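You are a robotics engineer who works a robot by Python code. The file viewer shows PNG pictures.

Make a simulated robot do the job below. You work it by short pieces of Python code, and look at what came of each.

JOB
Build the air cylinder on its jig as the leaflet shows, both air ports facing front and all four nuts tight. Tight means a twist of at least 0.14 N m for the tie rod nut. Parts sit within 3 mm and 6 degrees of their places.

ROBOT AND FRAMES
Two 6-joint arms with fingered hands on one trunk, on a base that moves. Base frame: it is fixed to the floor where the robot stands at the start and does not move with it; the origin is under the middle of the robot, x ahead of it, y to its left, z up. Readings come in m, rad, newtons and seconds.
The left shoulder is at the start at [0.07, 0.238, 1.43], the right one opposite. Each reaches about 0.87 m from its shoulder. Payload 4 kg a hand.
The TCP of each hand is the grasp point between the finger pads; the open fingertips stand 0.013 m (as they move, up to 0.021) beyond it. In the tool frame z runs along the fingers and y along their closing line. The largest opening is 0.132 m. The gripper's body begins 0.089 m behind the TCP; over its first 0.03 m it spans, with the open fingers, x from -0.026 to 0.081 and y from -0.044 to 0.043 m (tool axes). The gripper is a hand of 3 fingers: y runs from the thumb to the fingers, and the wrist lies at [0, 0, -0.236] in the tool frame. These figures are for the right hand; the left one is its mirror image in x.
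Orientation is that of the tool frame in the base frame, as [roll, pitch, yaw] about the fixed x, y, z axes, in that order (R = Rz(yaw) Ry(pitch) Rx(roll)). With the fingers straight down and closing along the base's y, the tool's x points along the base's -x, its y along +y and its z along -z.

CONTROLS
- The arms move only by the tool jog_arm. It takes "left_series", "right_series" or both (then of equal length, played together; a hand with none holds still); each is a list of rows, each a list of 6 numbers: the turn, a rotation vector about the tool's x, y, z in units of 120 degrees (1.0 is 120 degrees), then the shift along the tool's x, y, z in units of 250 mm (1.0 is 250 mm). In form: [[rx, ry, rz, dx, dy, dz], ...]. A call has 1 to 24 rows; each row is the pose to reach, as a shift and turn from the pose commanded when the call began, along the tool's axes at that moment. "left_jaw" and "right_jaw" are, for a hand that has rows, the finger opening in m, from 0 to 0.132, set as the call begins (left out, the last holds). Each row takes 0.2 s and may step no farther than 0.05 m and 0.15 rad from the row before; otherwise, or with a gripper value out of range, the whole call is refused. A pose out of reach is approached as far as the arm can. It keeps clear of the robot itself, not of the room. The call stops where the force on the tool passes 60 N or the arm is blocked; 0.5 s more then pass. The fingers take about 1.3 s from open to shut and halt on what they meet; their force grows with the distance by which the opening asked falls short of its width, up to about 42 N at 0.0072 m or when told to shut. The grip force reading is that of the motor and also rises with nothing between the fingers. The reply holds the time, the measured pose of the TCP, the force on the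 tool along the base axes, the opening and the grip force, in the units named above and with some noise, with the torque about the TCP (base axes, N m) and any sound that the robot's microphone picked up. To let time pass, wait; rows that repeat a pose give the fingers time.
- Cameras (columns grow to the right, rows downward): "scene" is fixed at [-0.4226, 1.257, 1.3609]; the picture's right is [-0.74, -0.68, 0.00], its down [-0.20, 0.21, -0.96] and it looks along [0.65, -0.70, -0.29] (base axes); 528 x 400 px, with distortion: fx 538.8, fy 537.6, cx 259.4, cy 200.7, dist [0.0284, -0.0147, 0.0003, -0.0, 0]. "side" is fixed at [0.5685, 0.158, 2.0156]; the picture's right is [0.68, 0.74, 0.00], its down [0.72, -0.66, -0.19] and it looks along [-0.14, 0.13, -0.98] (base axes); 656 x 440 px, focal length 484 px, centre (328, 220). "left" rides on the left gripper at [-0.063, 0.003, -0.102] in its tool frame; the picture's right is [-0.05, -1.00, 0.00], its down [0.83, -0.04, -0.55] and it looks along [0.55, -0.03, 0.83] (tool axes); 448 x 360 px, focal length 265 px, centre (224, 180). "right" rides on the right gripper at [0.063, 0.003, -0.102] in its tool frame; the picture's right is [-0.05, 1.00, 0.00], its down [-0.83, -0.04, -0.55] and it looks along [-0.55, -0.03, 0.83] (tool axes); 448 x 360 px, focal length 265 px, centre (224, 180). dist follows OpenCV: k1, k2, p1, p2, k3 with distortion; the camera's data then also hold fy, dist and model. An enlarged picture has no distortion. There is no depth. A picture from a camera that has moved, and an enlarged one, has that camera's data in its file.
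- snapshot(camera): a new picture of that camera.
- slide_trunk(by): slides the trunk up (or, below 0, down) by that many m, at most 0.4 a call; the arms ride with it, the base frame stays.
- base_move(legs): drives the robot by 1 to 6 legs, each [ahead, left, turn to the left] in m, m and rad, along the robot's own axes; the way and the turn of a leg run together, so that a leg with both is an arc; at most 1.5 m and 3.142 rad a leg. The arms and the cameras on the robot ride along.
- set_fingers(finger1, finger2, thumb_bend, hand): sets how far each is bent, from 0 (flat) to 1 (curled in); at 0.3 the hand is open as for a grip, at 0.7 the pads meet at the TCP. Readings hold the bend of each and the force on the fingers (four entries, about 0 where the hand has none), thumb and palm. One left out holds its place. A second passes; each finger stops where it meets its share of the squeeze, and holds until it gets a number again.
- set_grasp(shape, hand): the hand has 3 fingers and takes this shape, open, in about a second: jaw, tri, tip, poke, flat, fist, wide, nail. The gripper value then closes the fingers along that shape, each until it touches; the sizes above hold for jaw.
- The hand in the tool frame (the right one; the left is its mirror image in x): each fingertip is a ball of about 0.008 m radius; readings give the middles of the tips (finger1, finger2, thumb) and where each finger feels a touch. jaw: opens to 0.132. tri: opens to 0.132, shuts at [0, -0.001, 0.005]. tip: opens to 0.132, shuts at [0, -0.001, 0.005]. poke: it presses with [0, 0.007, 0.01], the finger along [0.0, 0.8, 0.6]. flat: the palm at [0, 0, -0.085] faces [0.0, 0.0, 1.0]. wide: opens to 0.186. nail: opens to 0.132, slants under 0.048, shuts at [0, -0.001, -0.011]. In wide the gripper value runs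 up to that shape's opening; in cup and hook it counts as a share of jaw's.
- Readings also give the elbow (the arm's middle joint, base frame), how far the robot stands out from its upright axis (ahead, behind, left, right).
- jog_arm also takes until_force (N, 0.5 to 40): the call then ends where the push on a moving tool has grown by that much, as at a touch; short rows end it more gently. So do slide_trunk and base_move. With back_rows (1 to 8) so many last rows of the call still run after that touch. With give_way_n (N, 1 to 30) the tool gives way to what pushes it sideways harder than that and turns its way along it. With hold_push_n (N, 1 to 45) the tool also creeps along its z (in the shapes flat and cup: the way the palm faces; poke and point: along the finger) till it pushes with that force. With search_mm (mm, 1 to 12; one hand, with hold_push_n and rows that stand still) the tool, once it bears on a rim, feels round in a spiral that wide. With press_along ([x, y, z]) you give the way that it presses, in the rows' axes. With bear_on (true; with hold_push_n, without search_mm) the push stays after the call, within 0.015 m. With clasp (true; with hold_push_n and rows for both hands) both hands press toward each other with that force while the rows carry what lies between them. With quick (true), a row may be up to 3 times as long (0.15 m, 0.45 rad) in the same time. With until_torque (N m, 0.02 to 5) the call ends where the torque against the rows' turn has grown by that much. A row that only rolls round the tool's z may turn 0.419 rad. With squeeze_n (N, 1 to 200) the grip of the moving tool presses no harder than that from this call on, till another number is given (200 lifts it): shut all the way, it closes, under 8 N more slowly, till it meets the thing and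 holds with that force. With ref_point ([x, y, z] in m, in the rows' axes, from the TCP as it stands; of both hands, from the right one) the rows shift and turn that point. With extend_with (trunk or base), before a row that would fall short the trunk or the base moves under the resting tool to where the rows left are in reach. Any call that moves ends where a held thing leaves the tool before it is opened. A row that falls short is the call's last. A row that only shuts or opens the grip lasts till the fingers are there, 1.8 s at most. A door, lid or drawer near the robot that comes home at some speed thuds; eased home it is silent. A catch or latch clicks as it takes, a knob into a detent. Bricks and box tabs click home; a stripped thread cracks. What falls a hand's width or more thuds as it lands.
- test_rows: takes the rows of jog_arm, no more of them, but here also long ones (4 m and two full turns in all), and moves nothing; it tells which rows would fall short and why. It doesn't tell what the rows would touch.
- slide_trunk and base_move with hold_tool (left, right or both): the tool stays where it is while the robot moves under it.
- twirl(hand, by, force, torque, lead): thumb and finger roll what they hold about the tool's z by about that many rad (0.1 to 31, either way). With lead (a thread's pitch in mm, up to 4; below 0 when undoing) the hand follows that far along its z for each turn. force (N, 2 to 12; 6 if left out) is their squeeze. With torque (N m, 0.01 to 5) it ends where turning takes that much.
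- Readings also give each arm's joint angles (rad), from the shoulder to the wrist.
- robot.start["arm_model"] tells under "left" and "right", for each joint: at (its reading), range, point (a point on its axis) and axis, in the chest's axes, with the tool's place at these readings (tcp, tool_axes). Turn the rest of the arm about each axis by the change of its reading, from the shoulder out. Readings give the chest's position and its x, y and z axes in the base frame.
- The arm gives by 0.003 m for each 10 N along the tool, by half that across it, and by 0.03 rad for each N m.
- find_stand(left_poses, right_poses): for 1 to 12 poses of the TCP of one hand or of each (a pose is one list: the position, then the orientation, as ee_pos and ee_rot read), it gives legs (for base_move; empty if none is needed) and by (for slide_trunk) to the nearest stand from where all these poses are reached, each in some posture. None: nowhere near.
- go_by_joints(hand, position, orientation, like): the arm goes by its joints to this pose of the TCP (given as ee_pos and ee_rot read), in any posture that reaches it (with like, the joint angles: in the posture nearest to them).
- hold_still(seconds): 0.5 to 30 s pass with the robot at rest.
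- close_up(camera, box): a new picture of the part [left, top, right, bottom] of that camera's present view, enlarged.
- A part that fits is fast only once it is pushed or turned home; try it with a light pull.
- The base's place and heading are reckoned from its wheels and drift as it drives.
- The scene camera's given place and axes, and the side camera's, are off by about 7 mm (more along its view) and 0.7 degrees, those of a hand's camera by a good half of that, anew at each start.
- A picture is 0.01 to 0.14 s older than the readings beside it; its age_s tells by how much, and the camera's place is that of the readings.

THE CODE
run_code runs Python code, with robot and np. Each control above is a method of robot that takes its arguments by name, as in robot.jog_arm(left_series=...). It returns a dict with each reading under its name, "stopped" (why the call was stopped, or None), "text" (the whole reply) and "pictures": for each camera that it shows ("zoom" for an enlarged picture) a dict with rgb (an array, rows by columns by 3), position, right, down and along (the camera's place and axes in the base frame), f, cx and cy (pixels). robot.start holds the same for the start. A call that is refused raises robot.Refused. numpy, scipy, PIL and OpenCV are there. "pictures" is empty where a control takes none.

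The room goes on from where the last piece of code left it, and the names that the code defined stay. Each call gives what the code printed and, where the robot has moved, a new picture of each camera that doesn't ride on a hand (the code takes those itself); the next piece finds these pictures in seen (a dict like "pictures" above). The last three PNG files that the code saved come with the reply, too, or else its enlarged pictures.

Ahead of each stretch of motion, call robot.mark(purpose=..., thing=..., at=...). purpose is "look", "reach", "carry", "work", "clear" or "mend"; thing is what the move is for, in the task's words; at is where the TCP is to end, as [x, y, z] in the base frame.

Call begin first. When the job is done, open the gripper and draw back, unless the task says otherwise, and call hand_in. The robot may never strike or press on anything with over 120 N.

Request:
begin()

```text
The code runs in /workdir/runs/start0.
clock: 0.0
left_ee_pos: [0.4203, 0.4574, 1.2175]
left_ee_rot: [-3.141, -0.002, 3.141]
left_force: [0.2, -0.1, -0.6]
left_ft_torque: [0.03, 0.0, 0.02]
left_opening: 0.1317
left_grasp_force: 0.0
left_shape: jaw
left_bend: [0.3, 0.3, 0.3]
left_finger forces: [0.0, 0.0, 0.0, 0.0, 0.1, 0.0]
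left_fingertips: [[-0.0115, 0.0738, 0.0055], [0.0116, 0.0742, 0.0043], [0.0, -0.0757, 0.004]]
left_joint angles: [-0.19, 1.967, 0.0, 1.929, -1.264, 1.255, -1.223]
left_elbow: [0.1232, 0.5319, 1.545]
right_ee_pos: [0.5436, -0.2365, 1.0312]
right_ee_rot: [-3.141, 0.002, 3.141]
right_force: [0.5, -0.2, 0.2]
right_ft_torque: [-0.01, -0.01, 0.02]
right_opening: 0.1318
right_grasp_force: 0.1
right_shape: jaw
right_bend: [0.3, 0.3, 0.3]
right_finger forces: [0.0, 0.0, 0.0, 0.0, 0.1, 0.0]
right_fingertips: [[0.011, 0.0747, 0.0049], [-0.0119, 0.0747, 0.0054], [0.0005, -0.0749, 0.0034]]
right_joint angles: [0.478, 0.0, 0.0, 1.539, 0.0, -2.014, -1.573]
right_elbow: [0.2466, -0.2374, 1.1586]
trunk travel left (down, up): [-0.875, 0.065]
robot x, y, heading: [-0.0002, -0.0013, 0.002]
stands out: [0.583, 0.235, 0.609, 0.322]
chest position: [0.0038, 0.0015, 1.4286]
chest axes: [[1.0, 0.0, -0.0024], [0.0, 1.0, -0.001], [0.0024, 0.001, 1.0]]
at 0 s; pictures: scene, side
```

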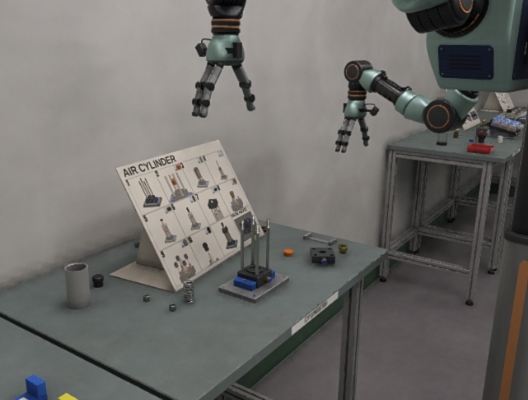

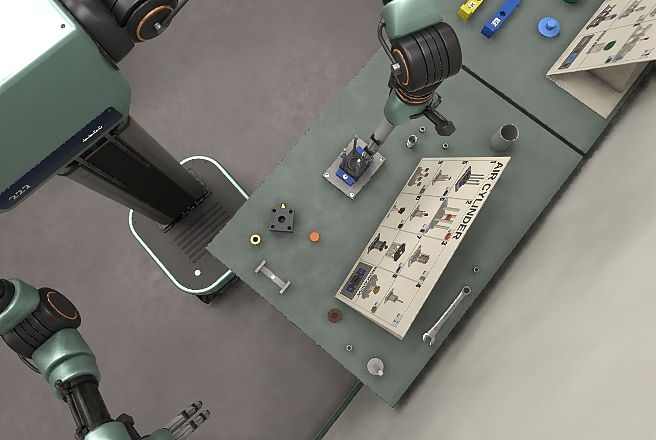

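```python
import numpy as np, cv2
from PIL import Image
print(robot.start.keys())
def save(p,name):
    Image.fromarray(p['rgb']).save(name)
r=robot.close_up(camera='scene',box=[110,135,270,295]); z=r['pictures']['zoom']; print({k:v for k,v in z.items() if k!='rgb'}, z['rgb'].shape); save(z,'a.png')
r=robot.close_up(camera='side',box=[330,150,520,345]); z=r['pictures']['zoom']; print(z['rgb'].shape); save(z,'b.png')
print(r['text'])
```

```text
dict_keys(['stopped', 'text', 'clock', 'left_ee_pos', 'left_ee_rot', 'left_force', 'left_ft_torque', 'left_opening', 'left_grasp_force', 'left_shape', 'left_bend', 'left_finger forces', 'left_fingertips', 'left_joint angles', 'left_elbow', 'right_ee_pos', 'right_ee_rot', 'right_force', 'right_ft_torque', 'right_opening', 'right_grasp_force', 'right_shape', 'right_bend', 'right_finger forces', 'right_fingertips', 'right_joint angles', 'right_elbow', 'trunk travel left (down, up)', 'robot x, y, heading', 'stands out', 'chest position', 'chest axes', 'pictures', 'arm_model'])
{'position': array([-0.4226,  1.257 ,  1.3609]), 'right': array([-0.7366, -0.6763,  0.    ]), 'down': array([-0.1967,  0.2143, -0.9568]), 'along': array([ 0.6471, -0.7047, -0.2909]), 'f': 1342.7, 'cx': 436.5, 'cy': 163.9, 'age_s': 0.044} (399, 528, 3)
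(440, 656, 3)
2.26 times; it has an f, cx and cy of its own
at 0 s; pictures: a.png, b.png
```

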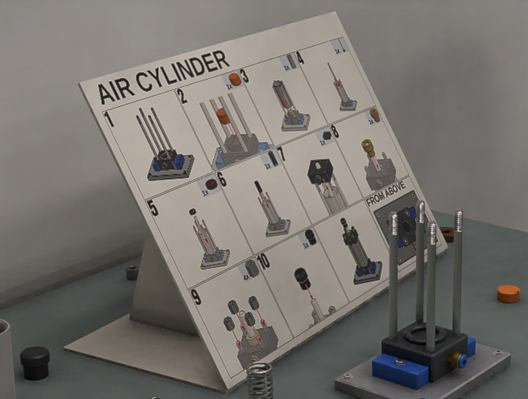

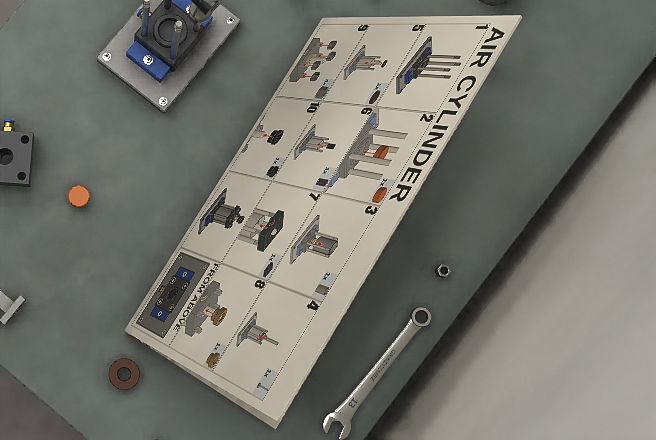

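```python
def zoom(cam,box):
    return robot.close_up(camera=cam,box=[float(b) for b in box])['pictures']['zoom']
def proj(p,X):
    d=np.asarray(X,float)-p['position']
    z=d@p['along']
    return np.stack([p['cx']+p['f']*(d@p['right'])/z, p['cy']+p['f']*(d@p['down'])/z],-1)
def ray(p,u,v):
    d=p['along']+p['right']*(u-p['cx'])/p['f']+p['down']*(v-p['cy'])/p['f']
    return d/np.linalg.norm(d)
def onz(p,u,v,z):
    d=ray(p,u,v); return p['position']+d*(z-p['position'][2])/d[2]
def tri(obs):
    A=np.zeros((3,3));b=np.zeros(3)
    for p,u,v in obs:
        d=ray(p,u,v);M=np.eye(3)-np.outer(d,d);A+=M;b+=M@p['position']
    X=np.linalg.solve(A,b)
    return X,[float(np.linalg.norm(np.cross(X-p['position'],ray(p,u,v)))) for p,u,v in obs]
zs=zoom('scene',[110,135,270,295]); zd=zoom('side',[330,150,520,345])
TL,e1=tri([(zs,78,82),(zd,522,15)])
TR,e2=tri([(zs,336,12),(zd,280,416)])
BL,e3=tri([(zs,229,391),(zd,322,17)])
BR,e4=tri([(zs,446,257),(zd,126,330)])
print(TL,TR,BL,BR,e1,e2,e3,e4)
print({k:v for k,v in robot.start['pictures']['scene'].items() if k!='rgb'})
print({k:v for k,v in robot.start['pictures']['side'].items() if k!='rgb'})
print(robot.start['arm_model'])
```

```text
[0.58686654 0.62922878 1.08955129] [0.68820509 0.22901316 1.08376089] [0.44051662 0.59515219 0.82740705] [0.54775556 0.19347834 0.81185819] [0.005457315450751492, 0.005457315450751588] [0.00889588429533776, 0.008895884295337528] [0.005721537302202493, 0.005721537302202336] [0.0062754956499080534, 0.006275495649907971]
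{'position': array([-0.4226,  1.257 ,  1.3609]), 'right': array([-0.7366, -0.6763,  0.    ]), 'down': array([-0.1967,  0.2143, -0.9568]), 'along': array([ 0.6471, -0.7047, -0.2909]), 'f': 538.8, 'cx': 259.4, 'cy': 200.7, 'fy': 537.6, 'dist': array([ 0.0284, -0.0147,  0.0003, -0.    ,  0.    ]), 'model': 'radial', 'age_s': 0.044}
{'position': array([0.5685, 0.158 , 2.0156]), 'right': array([0.675 , 0.7379, 0.    ]), 'down': array([ 0.7248, -0.663 , -0.1874]), 'along': array([-0.1383,  0.1265, -0.9823]), 'f': 483.5, 'cx': 328.0, 'cy': 220.0, 'age_s': 0.039}
{'left': {'at': [-0.18972, 1.96681, 0.0, 1.92911, -1.26292, 1.25472, -1.22348], 'range': [[-1.15192, 2.96706], [-0.40143, 2.56563], [0.0, 0.0], [0.03491, 2.51327], [-2.86234, 2.86234], [-2.00713, 2.00713], [-3.00197, 3.00197]], 'point': [[0.0666, 0.1664, 0.0008], [0.0666, 0.2362, 0.0008], [0.0735, 0.3249, 0.0374], [0.119, 0.5318, 0.1171], [0.2217, 0.525, 0.0947], [0.4136, 0.4557, 0.0287], [0.4139, 0.4557, -0.0263]], 'axis': [[0.0, -1.0, -0.001], [0.9825, 0.0002, -0.1862], [0.0, 0.0, 0.0], [-0.1718, 0.3868, -0.906], [-0.8949, 0.3232, 0.3077], [0.3404, 0.9403, 0.0023], [-0.0039, -0.0011, 1.0]], 'slides': [False, False, False, False, False, False, False], 'tcp': [0.4146, 0.4559, -0.2076], 'tool_axes': [[-1.0, 0.0, -0.0039], [0.0, 1.0, 0.0011], [0.0039, 0.0011, -1.0]]}, 'right': {'at': [0.47839, -0.00052, 0.0, 1.53886, -0.00087, -2.01341, -1.57167], 'range': [[-1.15192, 2.96706], [-0.40143, 2.56563], [0.0, 0.0], [0.03491, 2.51327], [-2.86234, 2.86234], [-2.00713, 2.00713], [-3.00197, 3.00197]], 'point': [[0.0666, -0.1694, 0.0004], [0.0666, -0.2392, 0.0003], [0.111, -0.239, -0.0849], [0.2413, -0.2387, -0.27], [0.3453, -0.2387, -0.2532], [0.5385, -0.2388, -0.1601], [0.5389, -0.2388, -0.2151]], 'axis': [[0.0, -1.0, -0.001], [-0.8866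, 0.0005, -0.4625], [0.0, 0.0, 0.0], [0.0002, -1.0, -0.0015], [0.9009, -0.0004, 0.4339], [-0.0001, -1.0, -0.0007], [0.0061, 0.0007, -1.0]], 'slides': [False, False, False, False, False, False, False], 'tcp': [0.54, -0.2386, -0.3964], 'tool_axes': [[-1.0, -0.0008, -0.0061], [-0.0008, 1.0, 0.0007], [0.0061, 0.0007, -1.0]]}}
at 0 s; pictures: 004_zoom.png, 005_zoom.png
```

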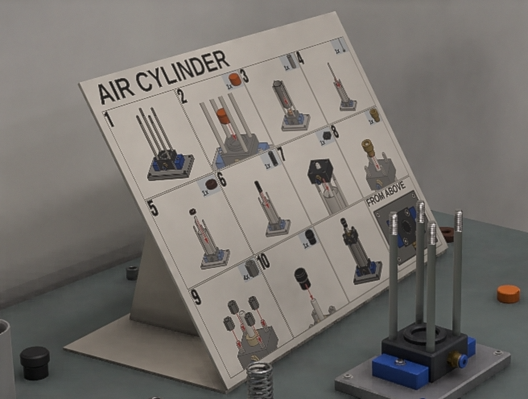

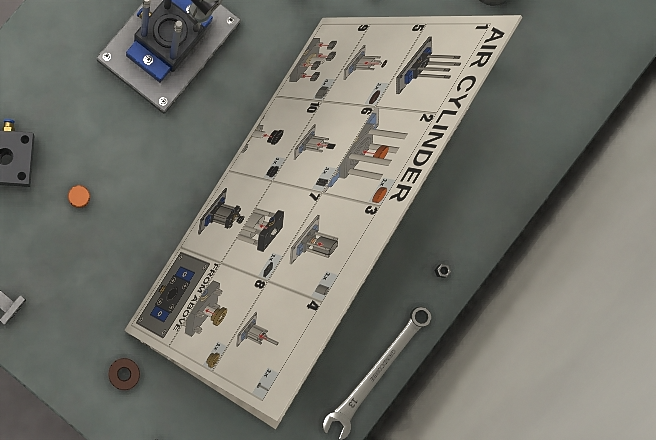

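```python
def rectify(cam, corners, ref, W=1680,H=1200, tiles=None):
    # corners: px in zoom picture ref (TL,TR,BR,BL)
    Hm=cv2.getPerspectiveTransform(np.float32([[0,0],[W,0],[W,H],[0,H]]),np.float32(corners))
    uu,vv=np.meshgrid(np.arange(W),np.arange(H))
    q=np.stack([uu,vv,np.ones_like(uu)],-1)@Hm.T; q=q[...,:2]/q[...,2:]
    nx=(q[...,0]-ref['cx'])/ref['f']; ny=(q[...,1]-ref['cy'])/ref['f']
    acc=np.zeros((H,W,3));w=np.zeros((H,W))
    for b in tiles:
        z=zoom(cam,b); h,ww=z['rgb'].shape[:2]
        mx=(nx*z['f']+z['cx']).astype(np.float32); my=(ny*z['f']+z['cy']).astype(np.float32)
        m=((mx>1)&(mx<ww-2)&(my>1)&(my<h-2)).astype(float)
        acc+=cv2.remap(z['rgb'],mx,my,cv2.INTER_CUBIC)*m[...,None]; w+=m
    return (acc/np.maximum(w,1)[...,None]).astype(np.uint8)
tiles=[[x,y,x+88,y+66] for x in range(110,230,40) for y in range(135,250,35)]
im=rectify('scene',[[78,82],[336,12],[446,257],[229,391]],zs,tiles=tiles)
Image.fromarray(im).save('a.png')
tiles=[[x,y,x+109,y+73] for x in range(325,440,50) for y in range(150,290,40)]
im2=rectify('side',[[522,15],[280,416],[126,330],[322,17]],zd,tiles=tiles)
Image.fromarray(im2).save('b.png')
```

```text
at 0 s; pictures: a.png, b.png
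```

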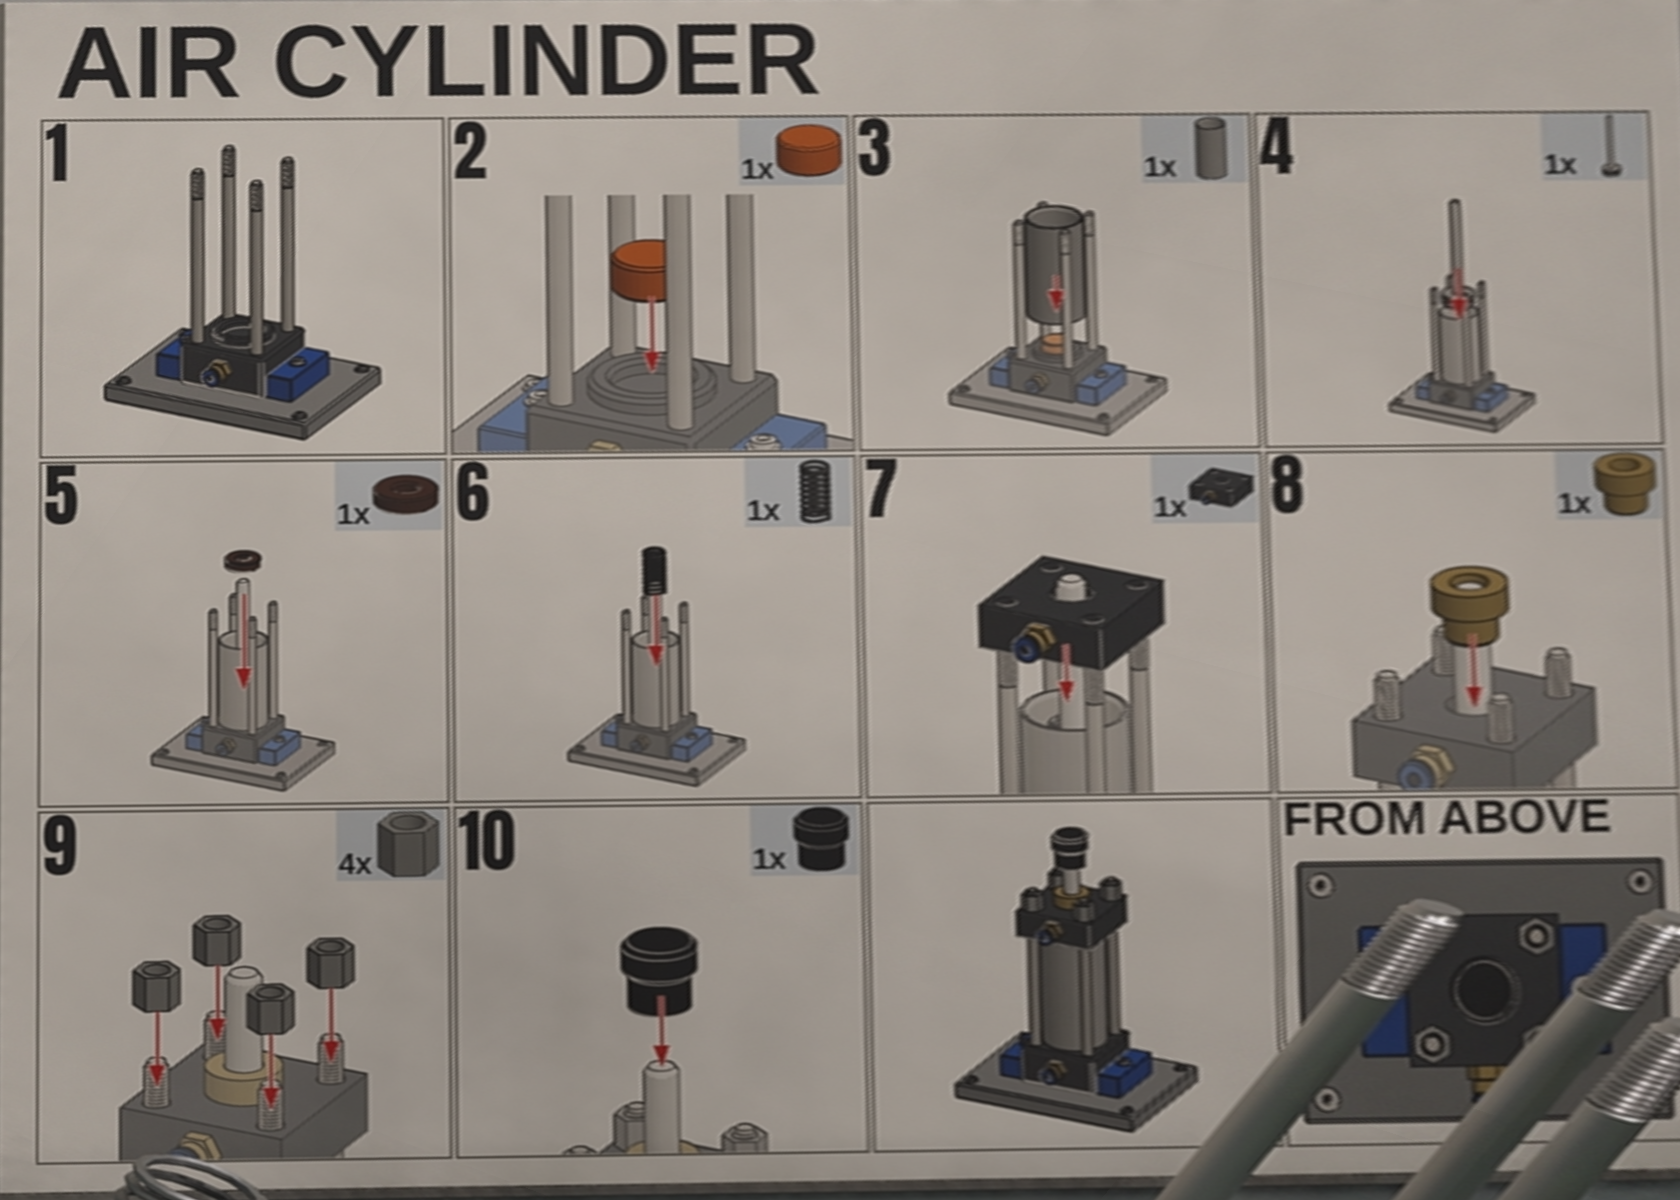

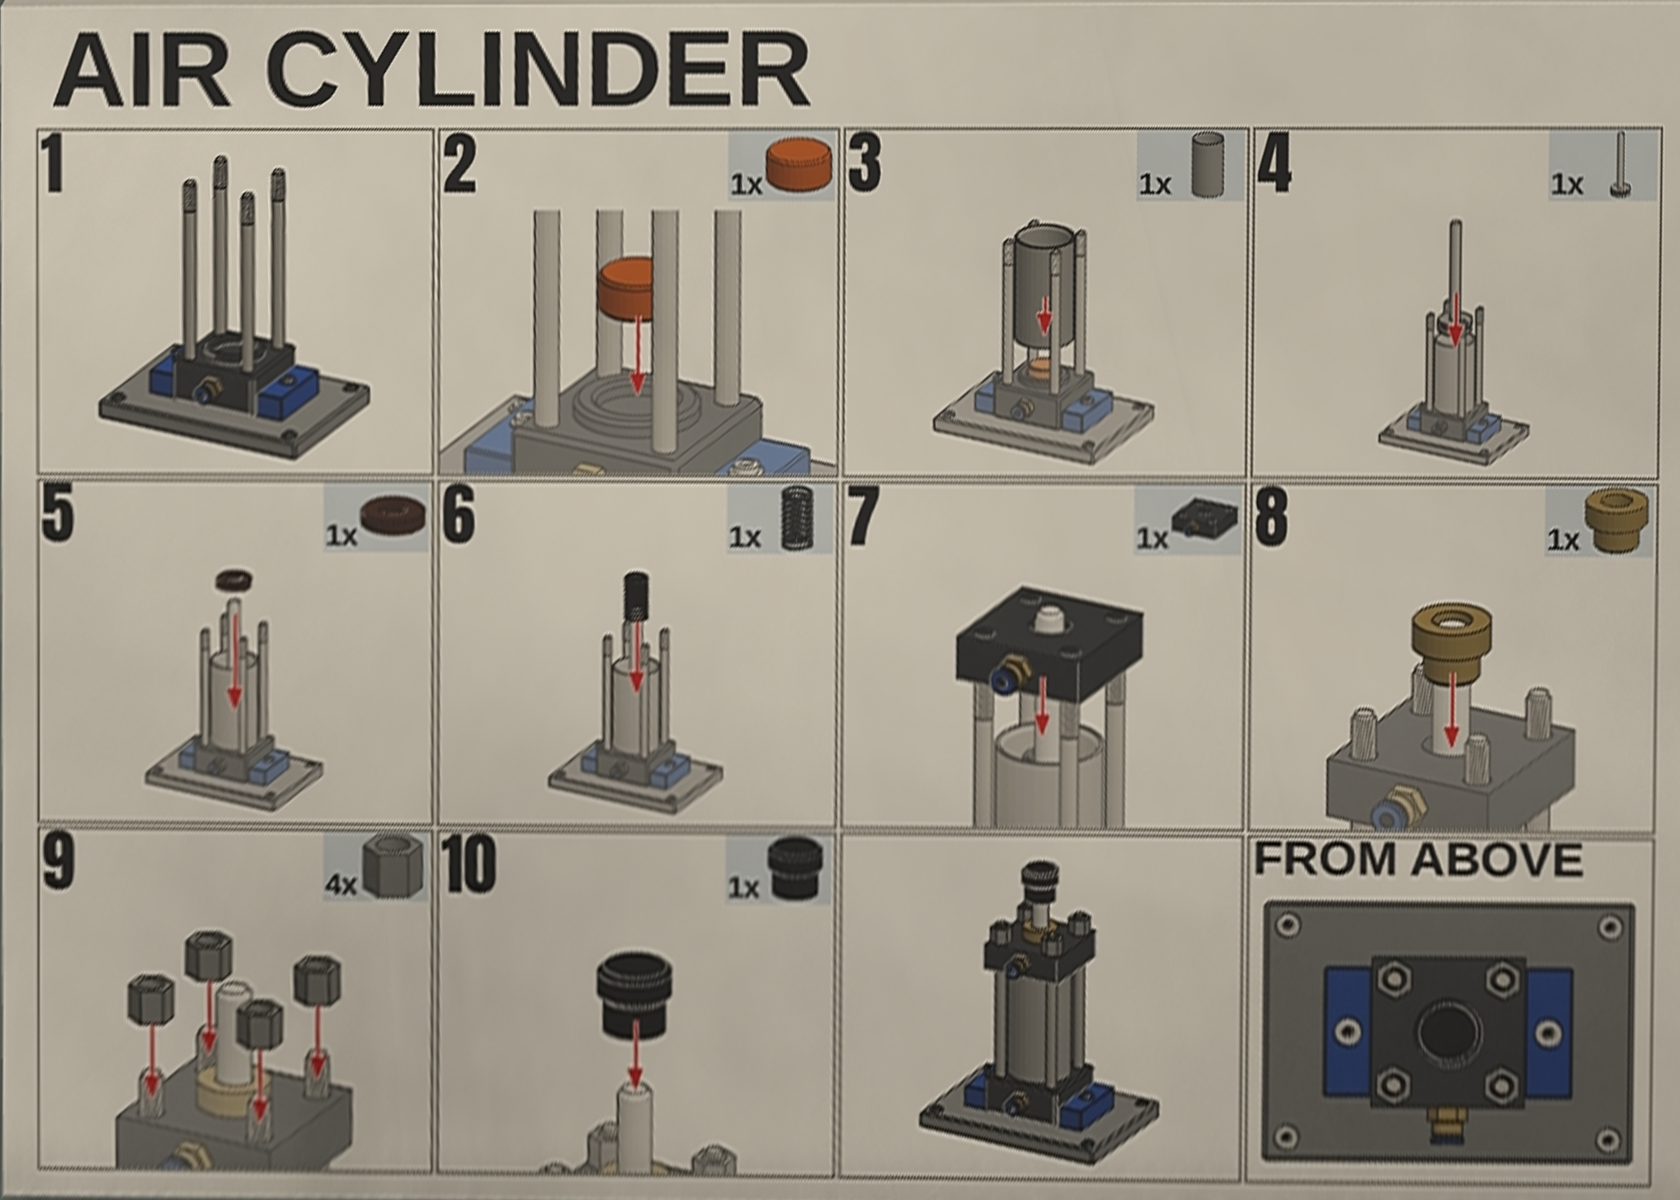

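```python
def mosaic(cam,box,scale=6,ref=None):
    # returns a picture dict with pinhole model, stitched from 6x zooms
    P=robot.snapshot(camera=cam)['pictures'][cam]
    h,w=P['rgb'].shape[:2]
    tw,th=w/scale,h/scale
    x0,y0,x1,y1=box
    W=int((x1-x0)*scale);H=int((y1-y0)*scale)
    out=dict(position=P['position'],right=P['right'],down=P['down'],along=P['along'],f=P['f']*scale,cx=(P['cx']-x0)*scale,cy=(P['cy']-y0)*scale)
    uu,vv=np.meshgrid(np.arange(W),np.arange(H))
    nx=(uu-out['cx'])/out['f'];ny=(vv-out['cy'])/out['f']
    acc=np.zeros((H,W,3));ws=np.zeros((H,W))
    nxs=max(1,int(np.ceil((x1-x0-tw)/(tw*0.85)))+1);nys=max(1,int(np.ceil((y1-y0-th)/(th*0.85)))+1)
    for x in np.linspace(x0,max(x0,x1-tw),nxs):
        for y in np.linspace(y0,max(y0,y1-th),nys):
            x=min(max(x,0),w-tw);y=min(max(y,0),h-th)
            z=zoom(cam,[x,y,x+tw,y+th]); hh,ww=z['rgb'].shape[:2]
            mx=(nx*z['f']+z['cx']).astype(np.float32); my=(ny*z['f']+z['cy']).astype(np.float32)
            m=((mx>0)&(mx<ww-1)&(my>0)&(my<hh-1)).astype(float)
            acc+=cv2.remap(z['rgb'],mx,my,cv2.INTER_CUBIC)*m[...,None]; ws+=m
    out['rgb']=(acc/np.maximum(ws,1)[...,None]).astype(np.uint8)
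    return out
S1=mosaic('side',[230,110,540,400],scale=6); save(S1,'a.png')
C1=mosaic('scene',[50,200,370,330],scale=6); save(C1,'b.png')
print(S1['rgb'].shape,C1['rgb'].shape)
```

```text
(1740, 1860, 3) (780, 1920, 3)
at 0 s; pictures: a.png, b.png
```

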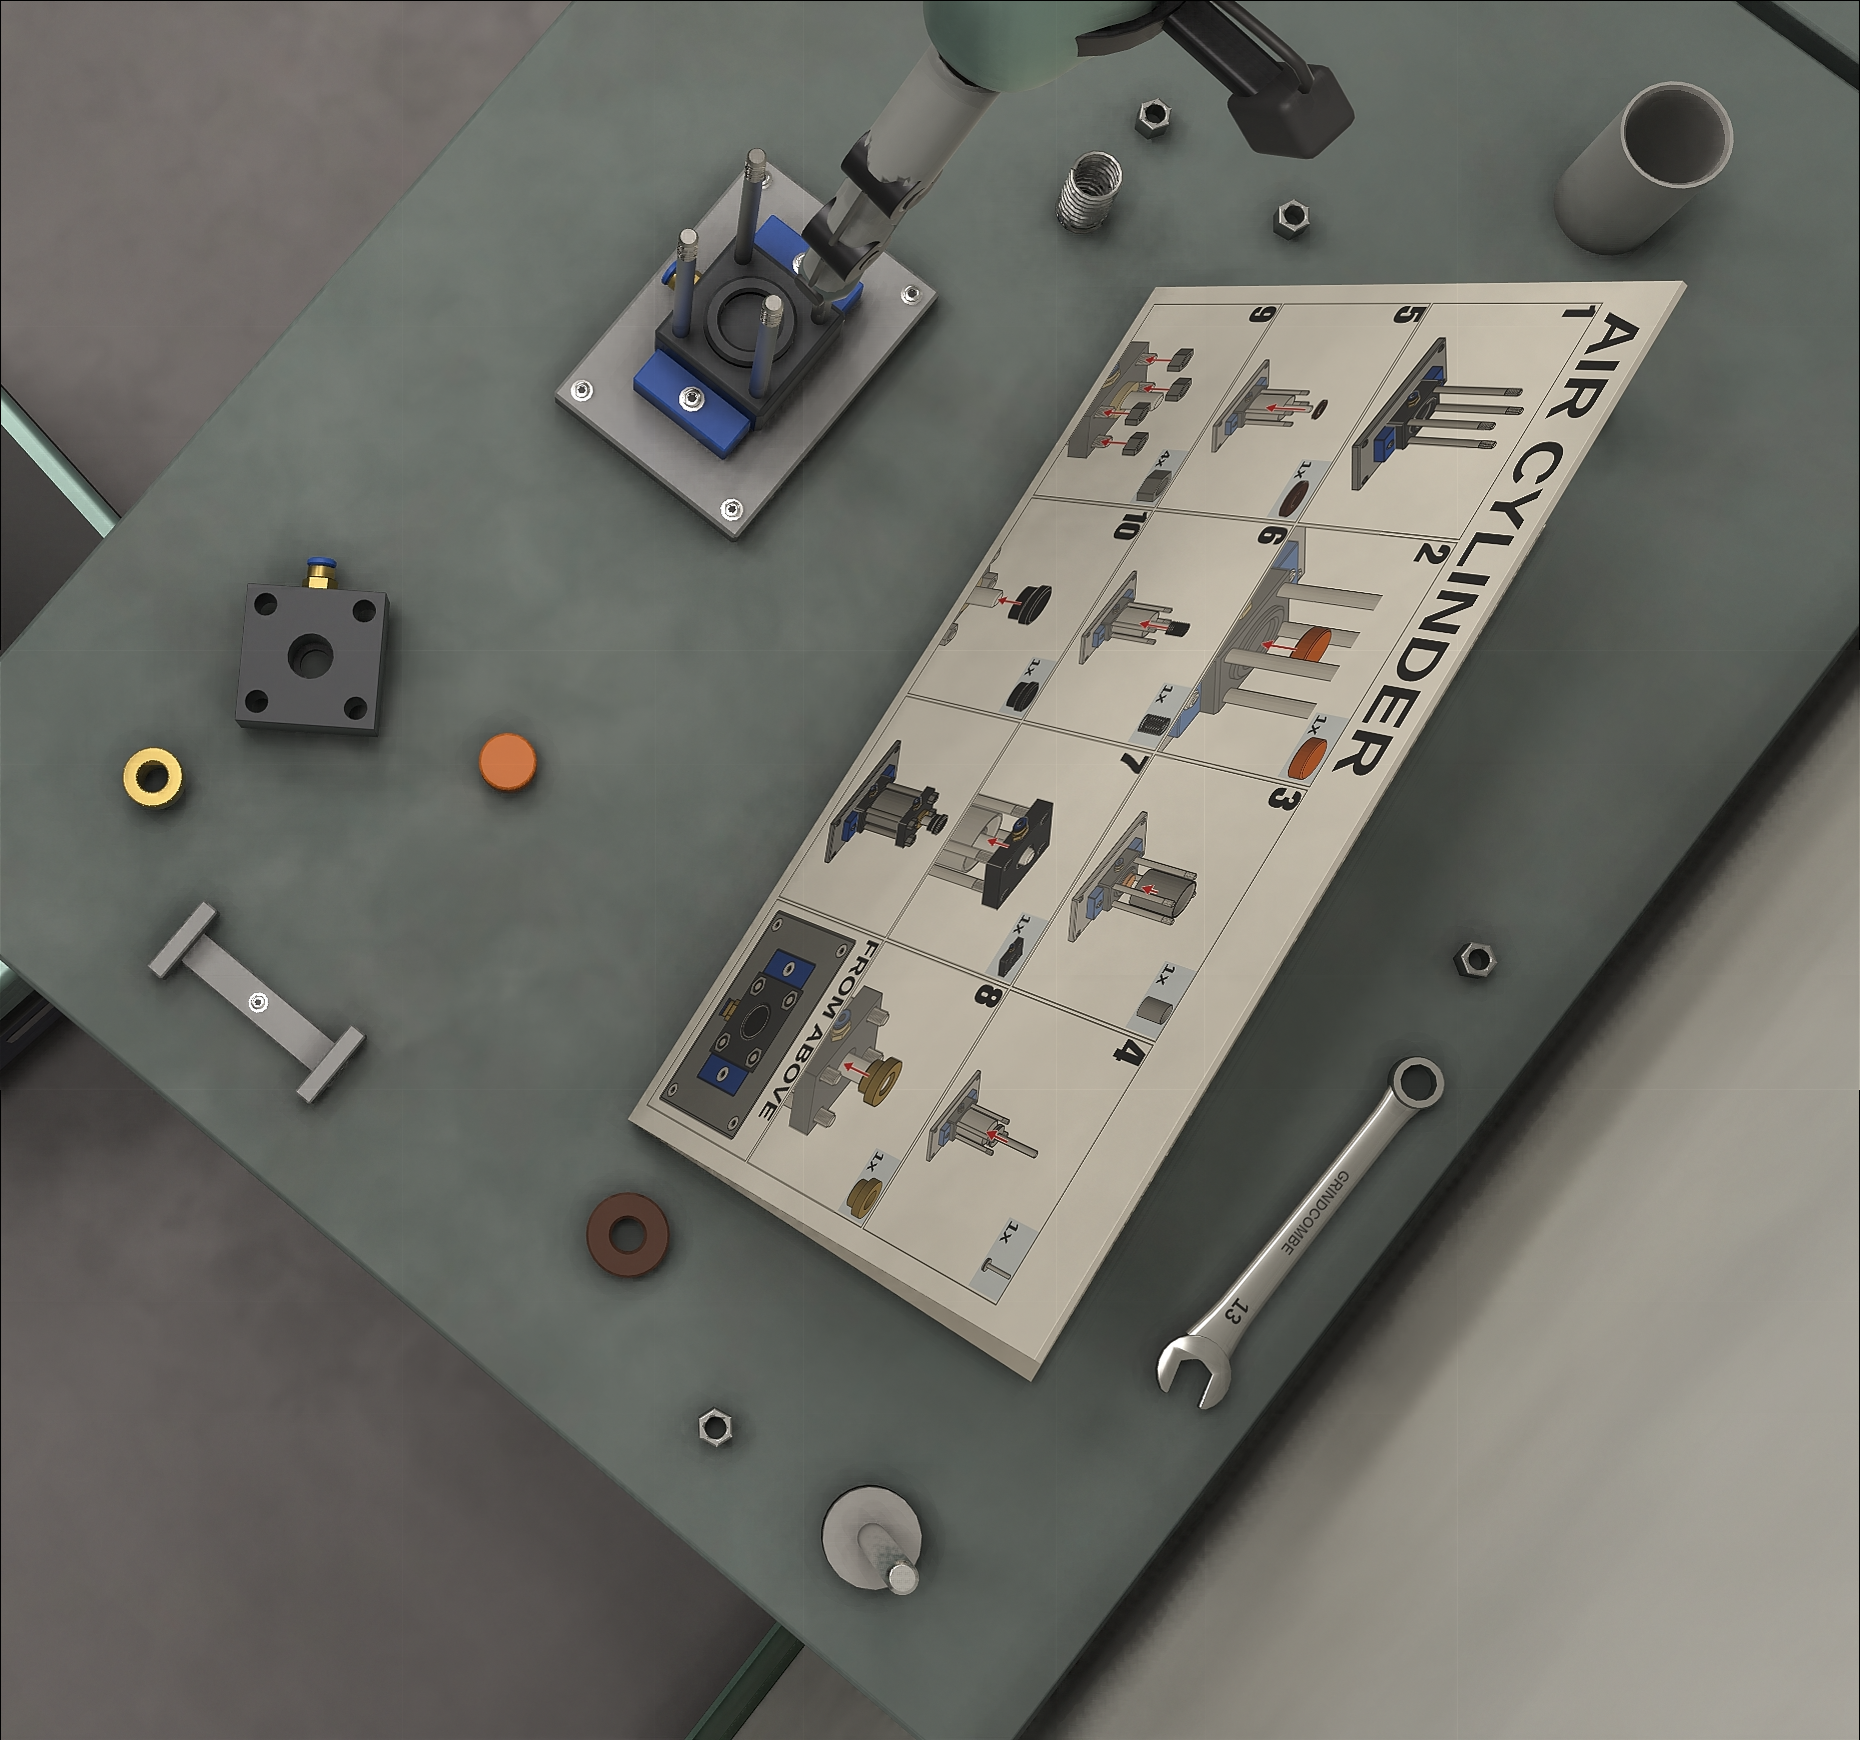

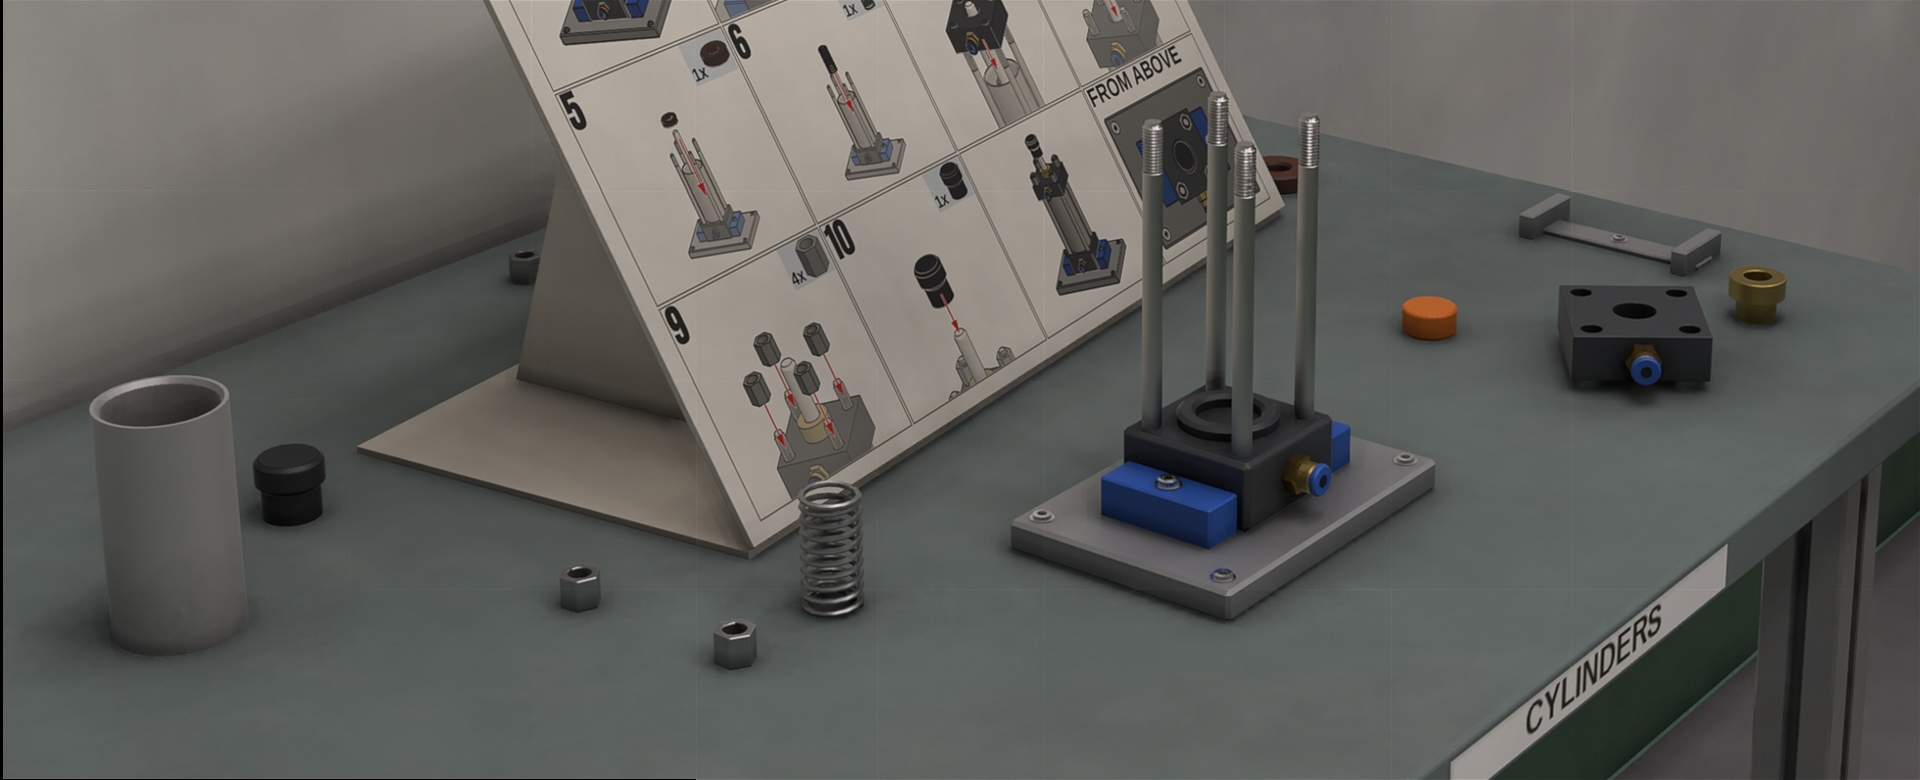

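```python
L0=mosaic('left',[0,0,448,360],scale=4); save(L0,'a.png')
R0=robot.snapshot(camera='right')['pictures']['right']; save(R0,'b.png')
print({k:v for k,v in L0.items() if k!='rgb'})
```

```text
{'position': array([0.4819, 0.4631, 1.3181]), 'right': array([ 5.260e-02, -9.986e-01, -3.000e-04]), 'down': array([-0.8294, -0.0438,  0.557 ]), 'along': array([-0.5562, -0.0291, -0.8305]), 'f': 1061.2, 'cx': 896.0, 'cy': 720.0}
at 0 s; pictures: a.png, b.png
```

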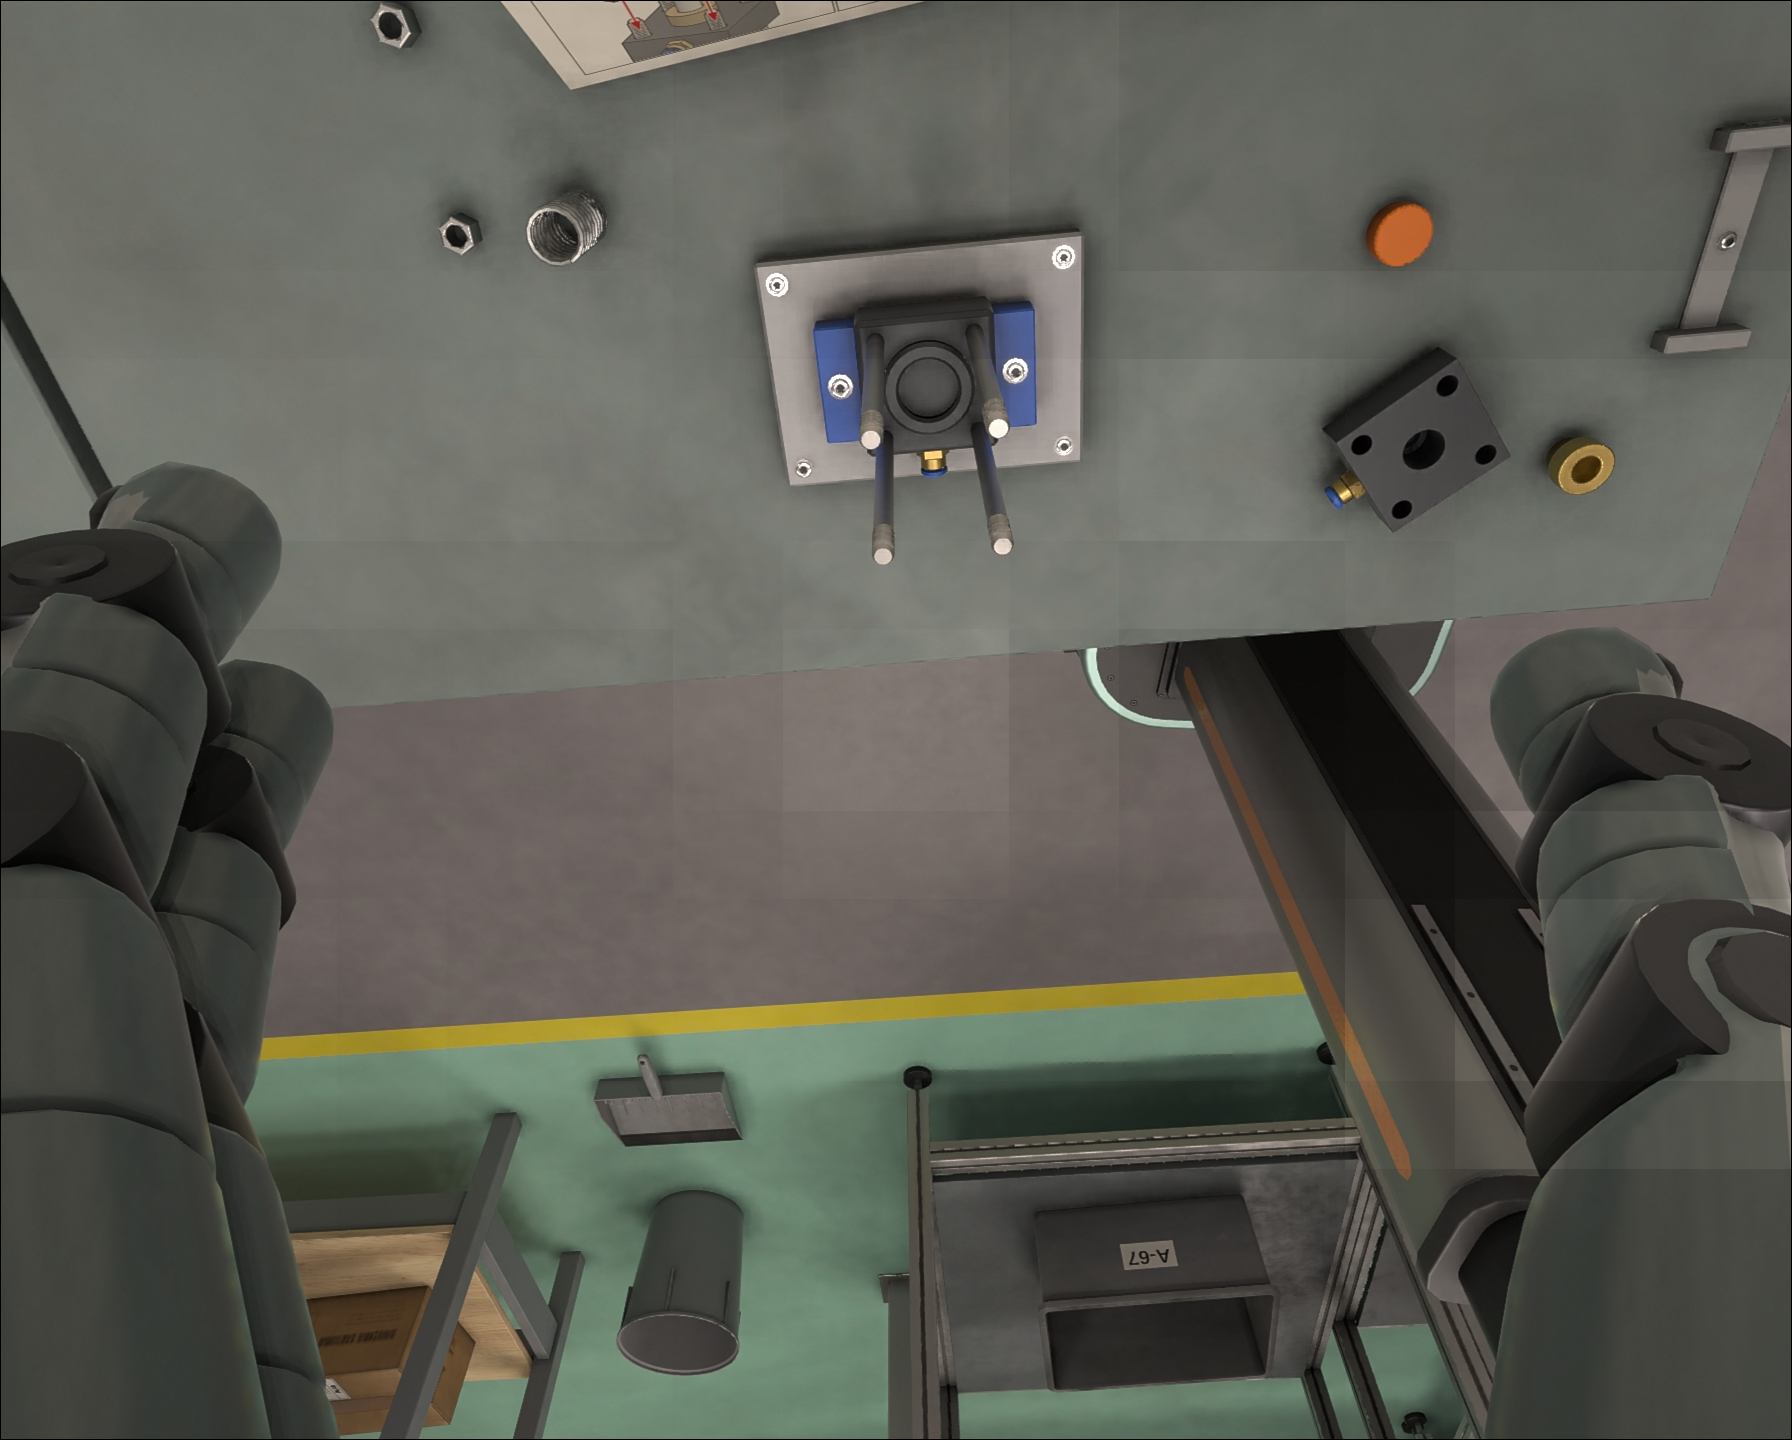

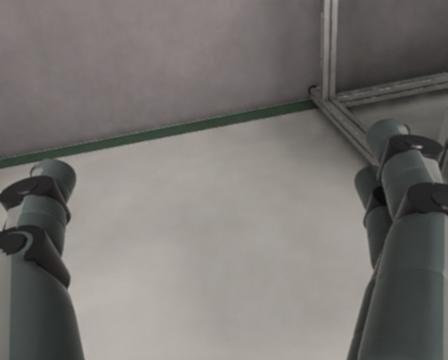

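```python
from scipy.spatial.transform import Rotation as Rot
from scipy.optimize import least_squares
oL=dict(A=(777,285),B=(1064,257),C=(1064,446),D=(803,469),E=(840,386),F=(1015,371),rPP=(870,439),rPM=(998,428),rMP=(883,556),rMM=(1003,546),orange=(1402,235),h1=(1361,445),h2=(1402,509),h3=(1447,385),h4=(1486,454),hc=(1424,449),bush=(1586,469),nut1=(457,235),nut2=(390,24),spring=(554,236),H=(1728,241),BL=(571,89))
oS=dict(A=(911,294),B=(732,509),C=(582,390),F=(692,398),rMP=(757,157),rMM=(688,237),rPM=(773,303),orange=(508,761),h1=(363,611),h2=(265,604),h3=(355,708),h4=(256,701),hc=(310,656),bush=(153,776),nut1=(1154,114),nut2=(1294,215),spring=(1097,176),H=(258,1001),BL=(1155,288),tube=(1677,135),nut4=(1479,959),BR=(628,1118))
oC=dict(A=(1042,514),D=(1223,574),C=(1405,457),E=(1168,480),rPP=(1153,122),rPM=(1218,94),rMP=(1246,144),rMM=(1310,118),orange=(1430,308),h1=(1591,329),h2=(1690,329),h3=(1581,292),h4=(1677,293),hc=(1634,311),bush=(1757,276),nut1=(735,628),nut2=(580,573),spring=(830,494),H=(1619,237),tube=(160,402),BL=(752,548),nut4=(526,255),BR=(1283,207))
def adj(p,d):
    q=dict(p); R=Rot.from_rotvec(d[3:6]).as_matrix()
    q['position']=p['position']+d[:3]
    M=np.stack([p['right'],p['down'],p['along']],1); U,_,Vt=np.linalg.svd(M); M=R@U@Vt
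    q['right'],q['down'],q['along']=M.T
    return q
names=sorted(set(oL)|set(oS)|set(oC))
cams=[(L0,oL,0.004,0.007),(S1,oS,0.007,0.012),(C1,oC,0.007,0.012)]
X0=np.array([tri([(p,*o[n]) for p,o,_,_ in cams if n in o])[0] for n in names])
def res(x):
    r=[];X=dict(zip(names,x[18:].reshape(-1,3)))
    for i,(p,o,sp,sr) in enumerate(cams):
        d=x[6*i:6*i+6];q=adj(p,d)
        r+=list(d[:3]/sp)+list(d[3:]/sr)
        for n in o: r+=list((proj(q,X[n])-o[n])/1.0)
    for g in (['A','B','C','D'],['rPP','rPM','rMP','rMM'],['h1','h2','h3','h4','hc'],['nut1','nut2','nut4'],['E','F']):
        zz=np.array([X[n][2] for n in g]); r+=list((zz-zz.mean())/0.0003)
    return np.array(r)
s=least_squares(res,np.r_[np.zeros(18),X0.ravel()],loss='soft_l1')
print(s.cost, s.x[:18].reshape(3,6).round(4))
PX=dict(zip(names,s.x[18:].reshape(-1,3)))
for n in names: print(n,PX[n].round(4))
L0c,S1c,C1c=[adj(cams[i][0],s.x[6*i:6*i+6]) for i in range(3)]
for q,o in ((L0c,oL),(S1c,oS),(C1c,oC)): print({n:tuple((proj(q,PX[n])-o[n]).round(1)) for n in o if np.abs(proj(q,PX[n])-o[n]).max()>1.2})
```

```text
10.337043379695452 [[-0.0013  0.0008 -0.0018  0.0002  0.0014  0.    ]
 [-0.0002 -0.0016  0.0074 -0.006  -0.0021  0.0012]
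 [ 0.0047 -0.0008 -0.0001 -0.0101  0.0033  0.0076]]
A [0.3798 0.5095 0.8383]
B [0.3971 0.3893 0.8383]
BL [0.447  0.5909 0.8302]
BR [0.5539 0.1871 0.8293]
C [0.3164 0.3777 0.8382]
D [0.2986 0.4982 0.8382]
E [0.343  0.481  0.8544]
F [0.3535 0.4062 0.8544]
H [0.4165 0.1069 0.8287]
bush [0.3201 0.1362 0.844 ]
h1 [0.3276 0.2456 0.8491]
h2 [0.2981 0.2174 0.8491]
h3 [0.3559 0.216  0.8491]
h4 [0.3262 0.1878 0.8491]
hc [0.3271 0.2167 0.849 ]
nut1 [0.392  0.6426 0.8371]
nut2 [0.4648 0.6547 0.8371]
nut4 [0.7403 0.486  0.8371]
orange [0.4125 0.2487 0.8353]
rMM [0.3303 0.4198 0.9836]
rMP [0.3247 0.4602 0.9839]
rPM [0.371  0.4258 0.9839]
rPP [0.3653 0.4663 0.9839]
spring [0.3996 0.5932 0.8682]
tube [0.5511 0.7618 0.9101]
{}
{}
{'rMM': (np.float64(0.0), np.float64(-2.3)), 'BL': (np.float64(2.1), np.float64(0.1)), 'BR': (np.float64(1.5), np.float64(0.0))}
at 0 s; pictures: none, as the robot has not moved
```

```python
def crop(p,box,k=3):
    x0,y0,x1,y1=[int(b) for b in box]
    im=p['rgb']; pad=1000
    im=cv2.copyMakeBorder(im,pad,pad,pad,pad,cv2.BORDER_CONSTANT)[y0+pad:y1+pad,x0+pad:x1+pad]
    q=dict(p); q['rgb']=cv2.resize(im,None,fx=k,fy=k,interpolation=cv2.INTER_CUBIC)
    q['f']=p['f']*k; q['cx']=(p['cx']-x0+0.5)*k-0.5; q['cy']=(p['cy']-y0+0.5)*k-0.5
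    return q
def around(p,X,r,size=600):
    c=proj(p,X); d=(np.asarray(X)-p['position'])@p['along']; h=r*p['f']/d
    return crop(p,[c[0]-h,c[1]-h,c[0]+h,c[1]+h],size/(2*h))
def gam(im,g=0.6): return (255*(im/255.)**g).astype(np.uint8)
def circ(p,im,c,r,col=(255,0,0),n=48):
    t=np.linspace(0,2*np.pi,n,endpoint=False)
    P=np.asarray(c)+r*np.stack([np.cos(t),np.sin(t),0*t],1)
    for u,v in proj(p,P): cv2.circle(im,(int(round(u)),int(round(v))),1,col,-1)
def tile(ims,name,ncol=3):
    h=max(i.shape[0] for i in ims);w=max(i.shape[1] for i in ims)
    nr=(len(ims)+ncol-1)//ncol; out=np.zeros((h*nr,w*min(ncol,len(ims)),3),np.uint8)
    for k,i in enumerate(ims): out[(k//ncol)*h:(k//ncol)*h+i.shape[0],(k%ncol)*w:(k%ncol)*w+i.shape[1]]=i
    Image.fromarray(out).save(name)
J=np.mean([PX[n] for n in ('rPP','rPM','rMP','rMM')],0); print(J, np.mean([PX[n] for n in 'ABCD'],0))
jyaw=np.arctan2(*(PX['A']-PX['D']+PX['B']-PX['C'])[[1,0]]); print(np.degrees(jyaw), np.degrees(np.arctan2(*(PX['A']-PX['B']+PX['D']-PX['C'])[[1,0]]))-90)
q1=around(C1c,[J[0],J[1],0.862],0.045,800);q2=around(L0c,[J[0],J[1],0.862],0.045,800)
tile([gam(q1['rgb']),gam(q2['rgb'])],'a.png')
H1=mosaic('scene',[180,20,270,125],6); H2=mosaic('scene',[320,55,390,160],6)
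tile([gam(H1['rgb'],0.8),gam(H2['rgb'],0.8)],'b.png')
```

```text
[0.34781558 0.44301239 0.98380417] [0.34795999 0.44366915 0.83822798]
8.051719993336025 8.314007013062337
at 0 s; pictures: a.png, b.png
```

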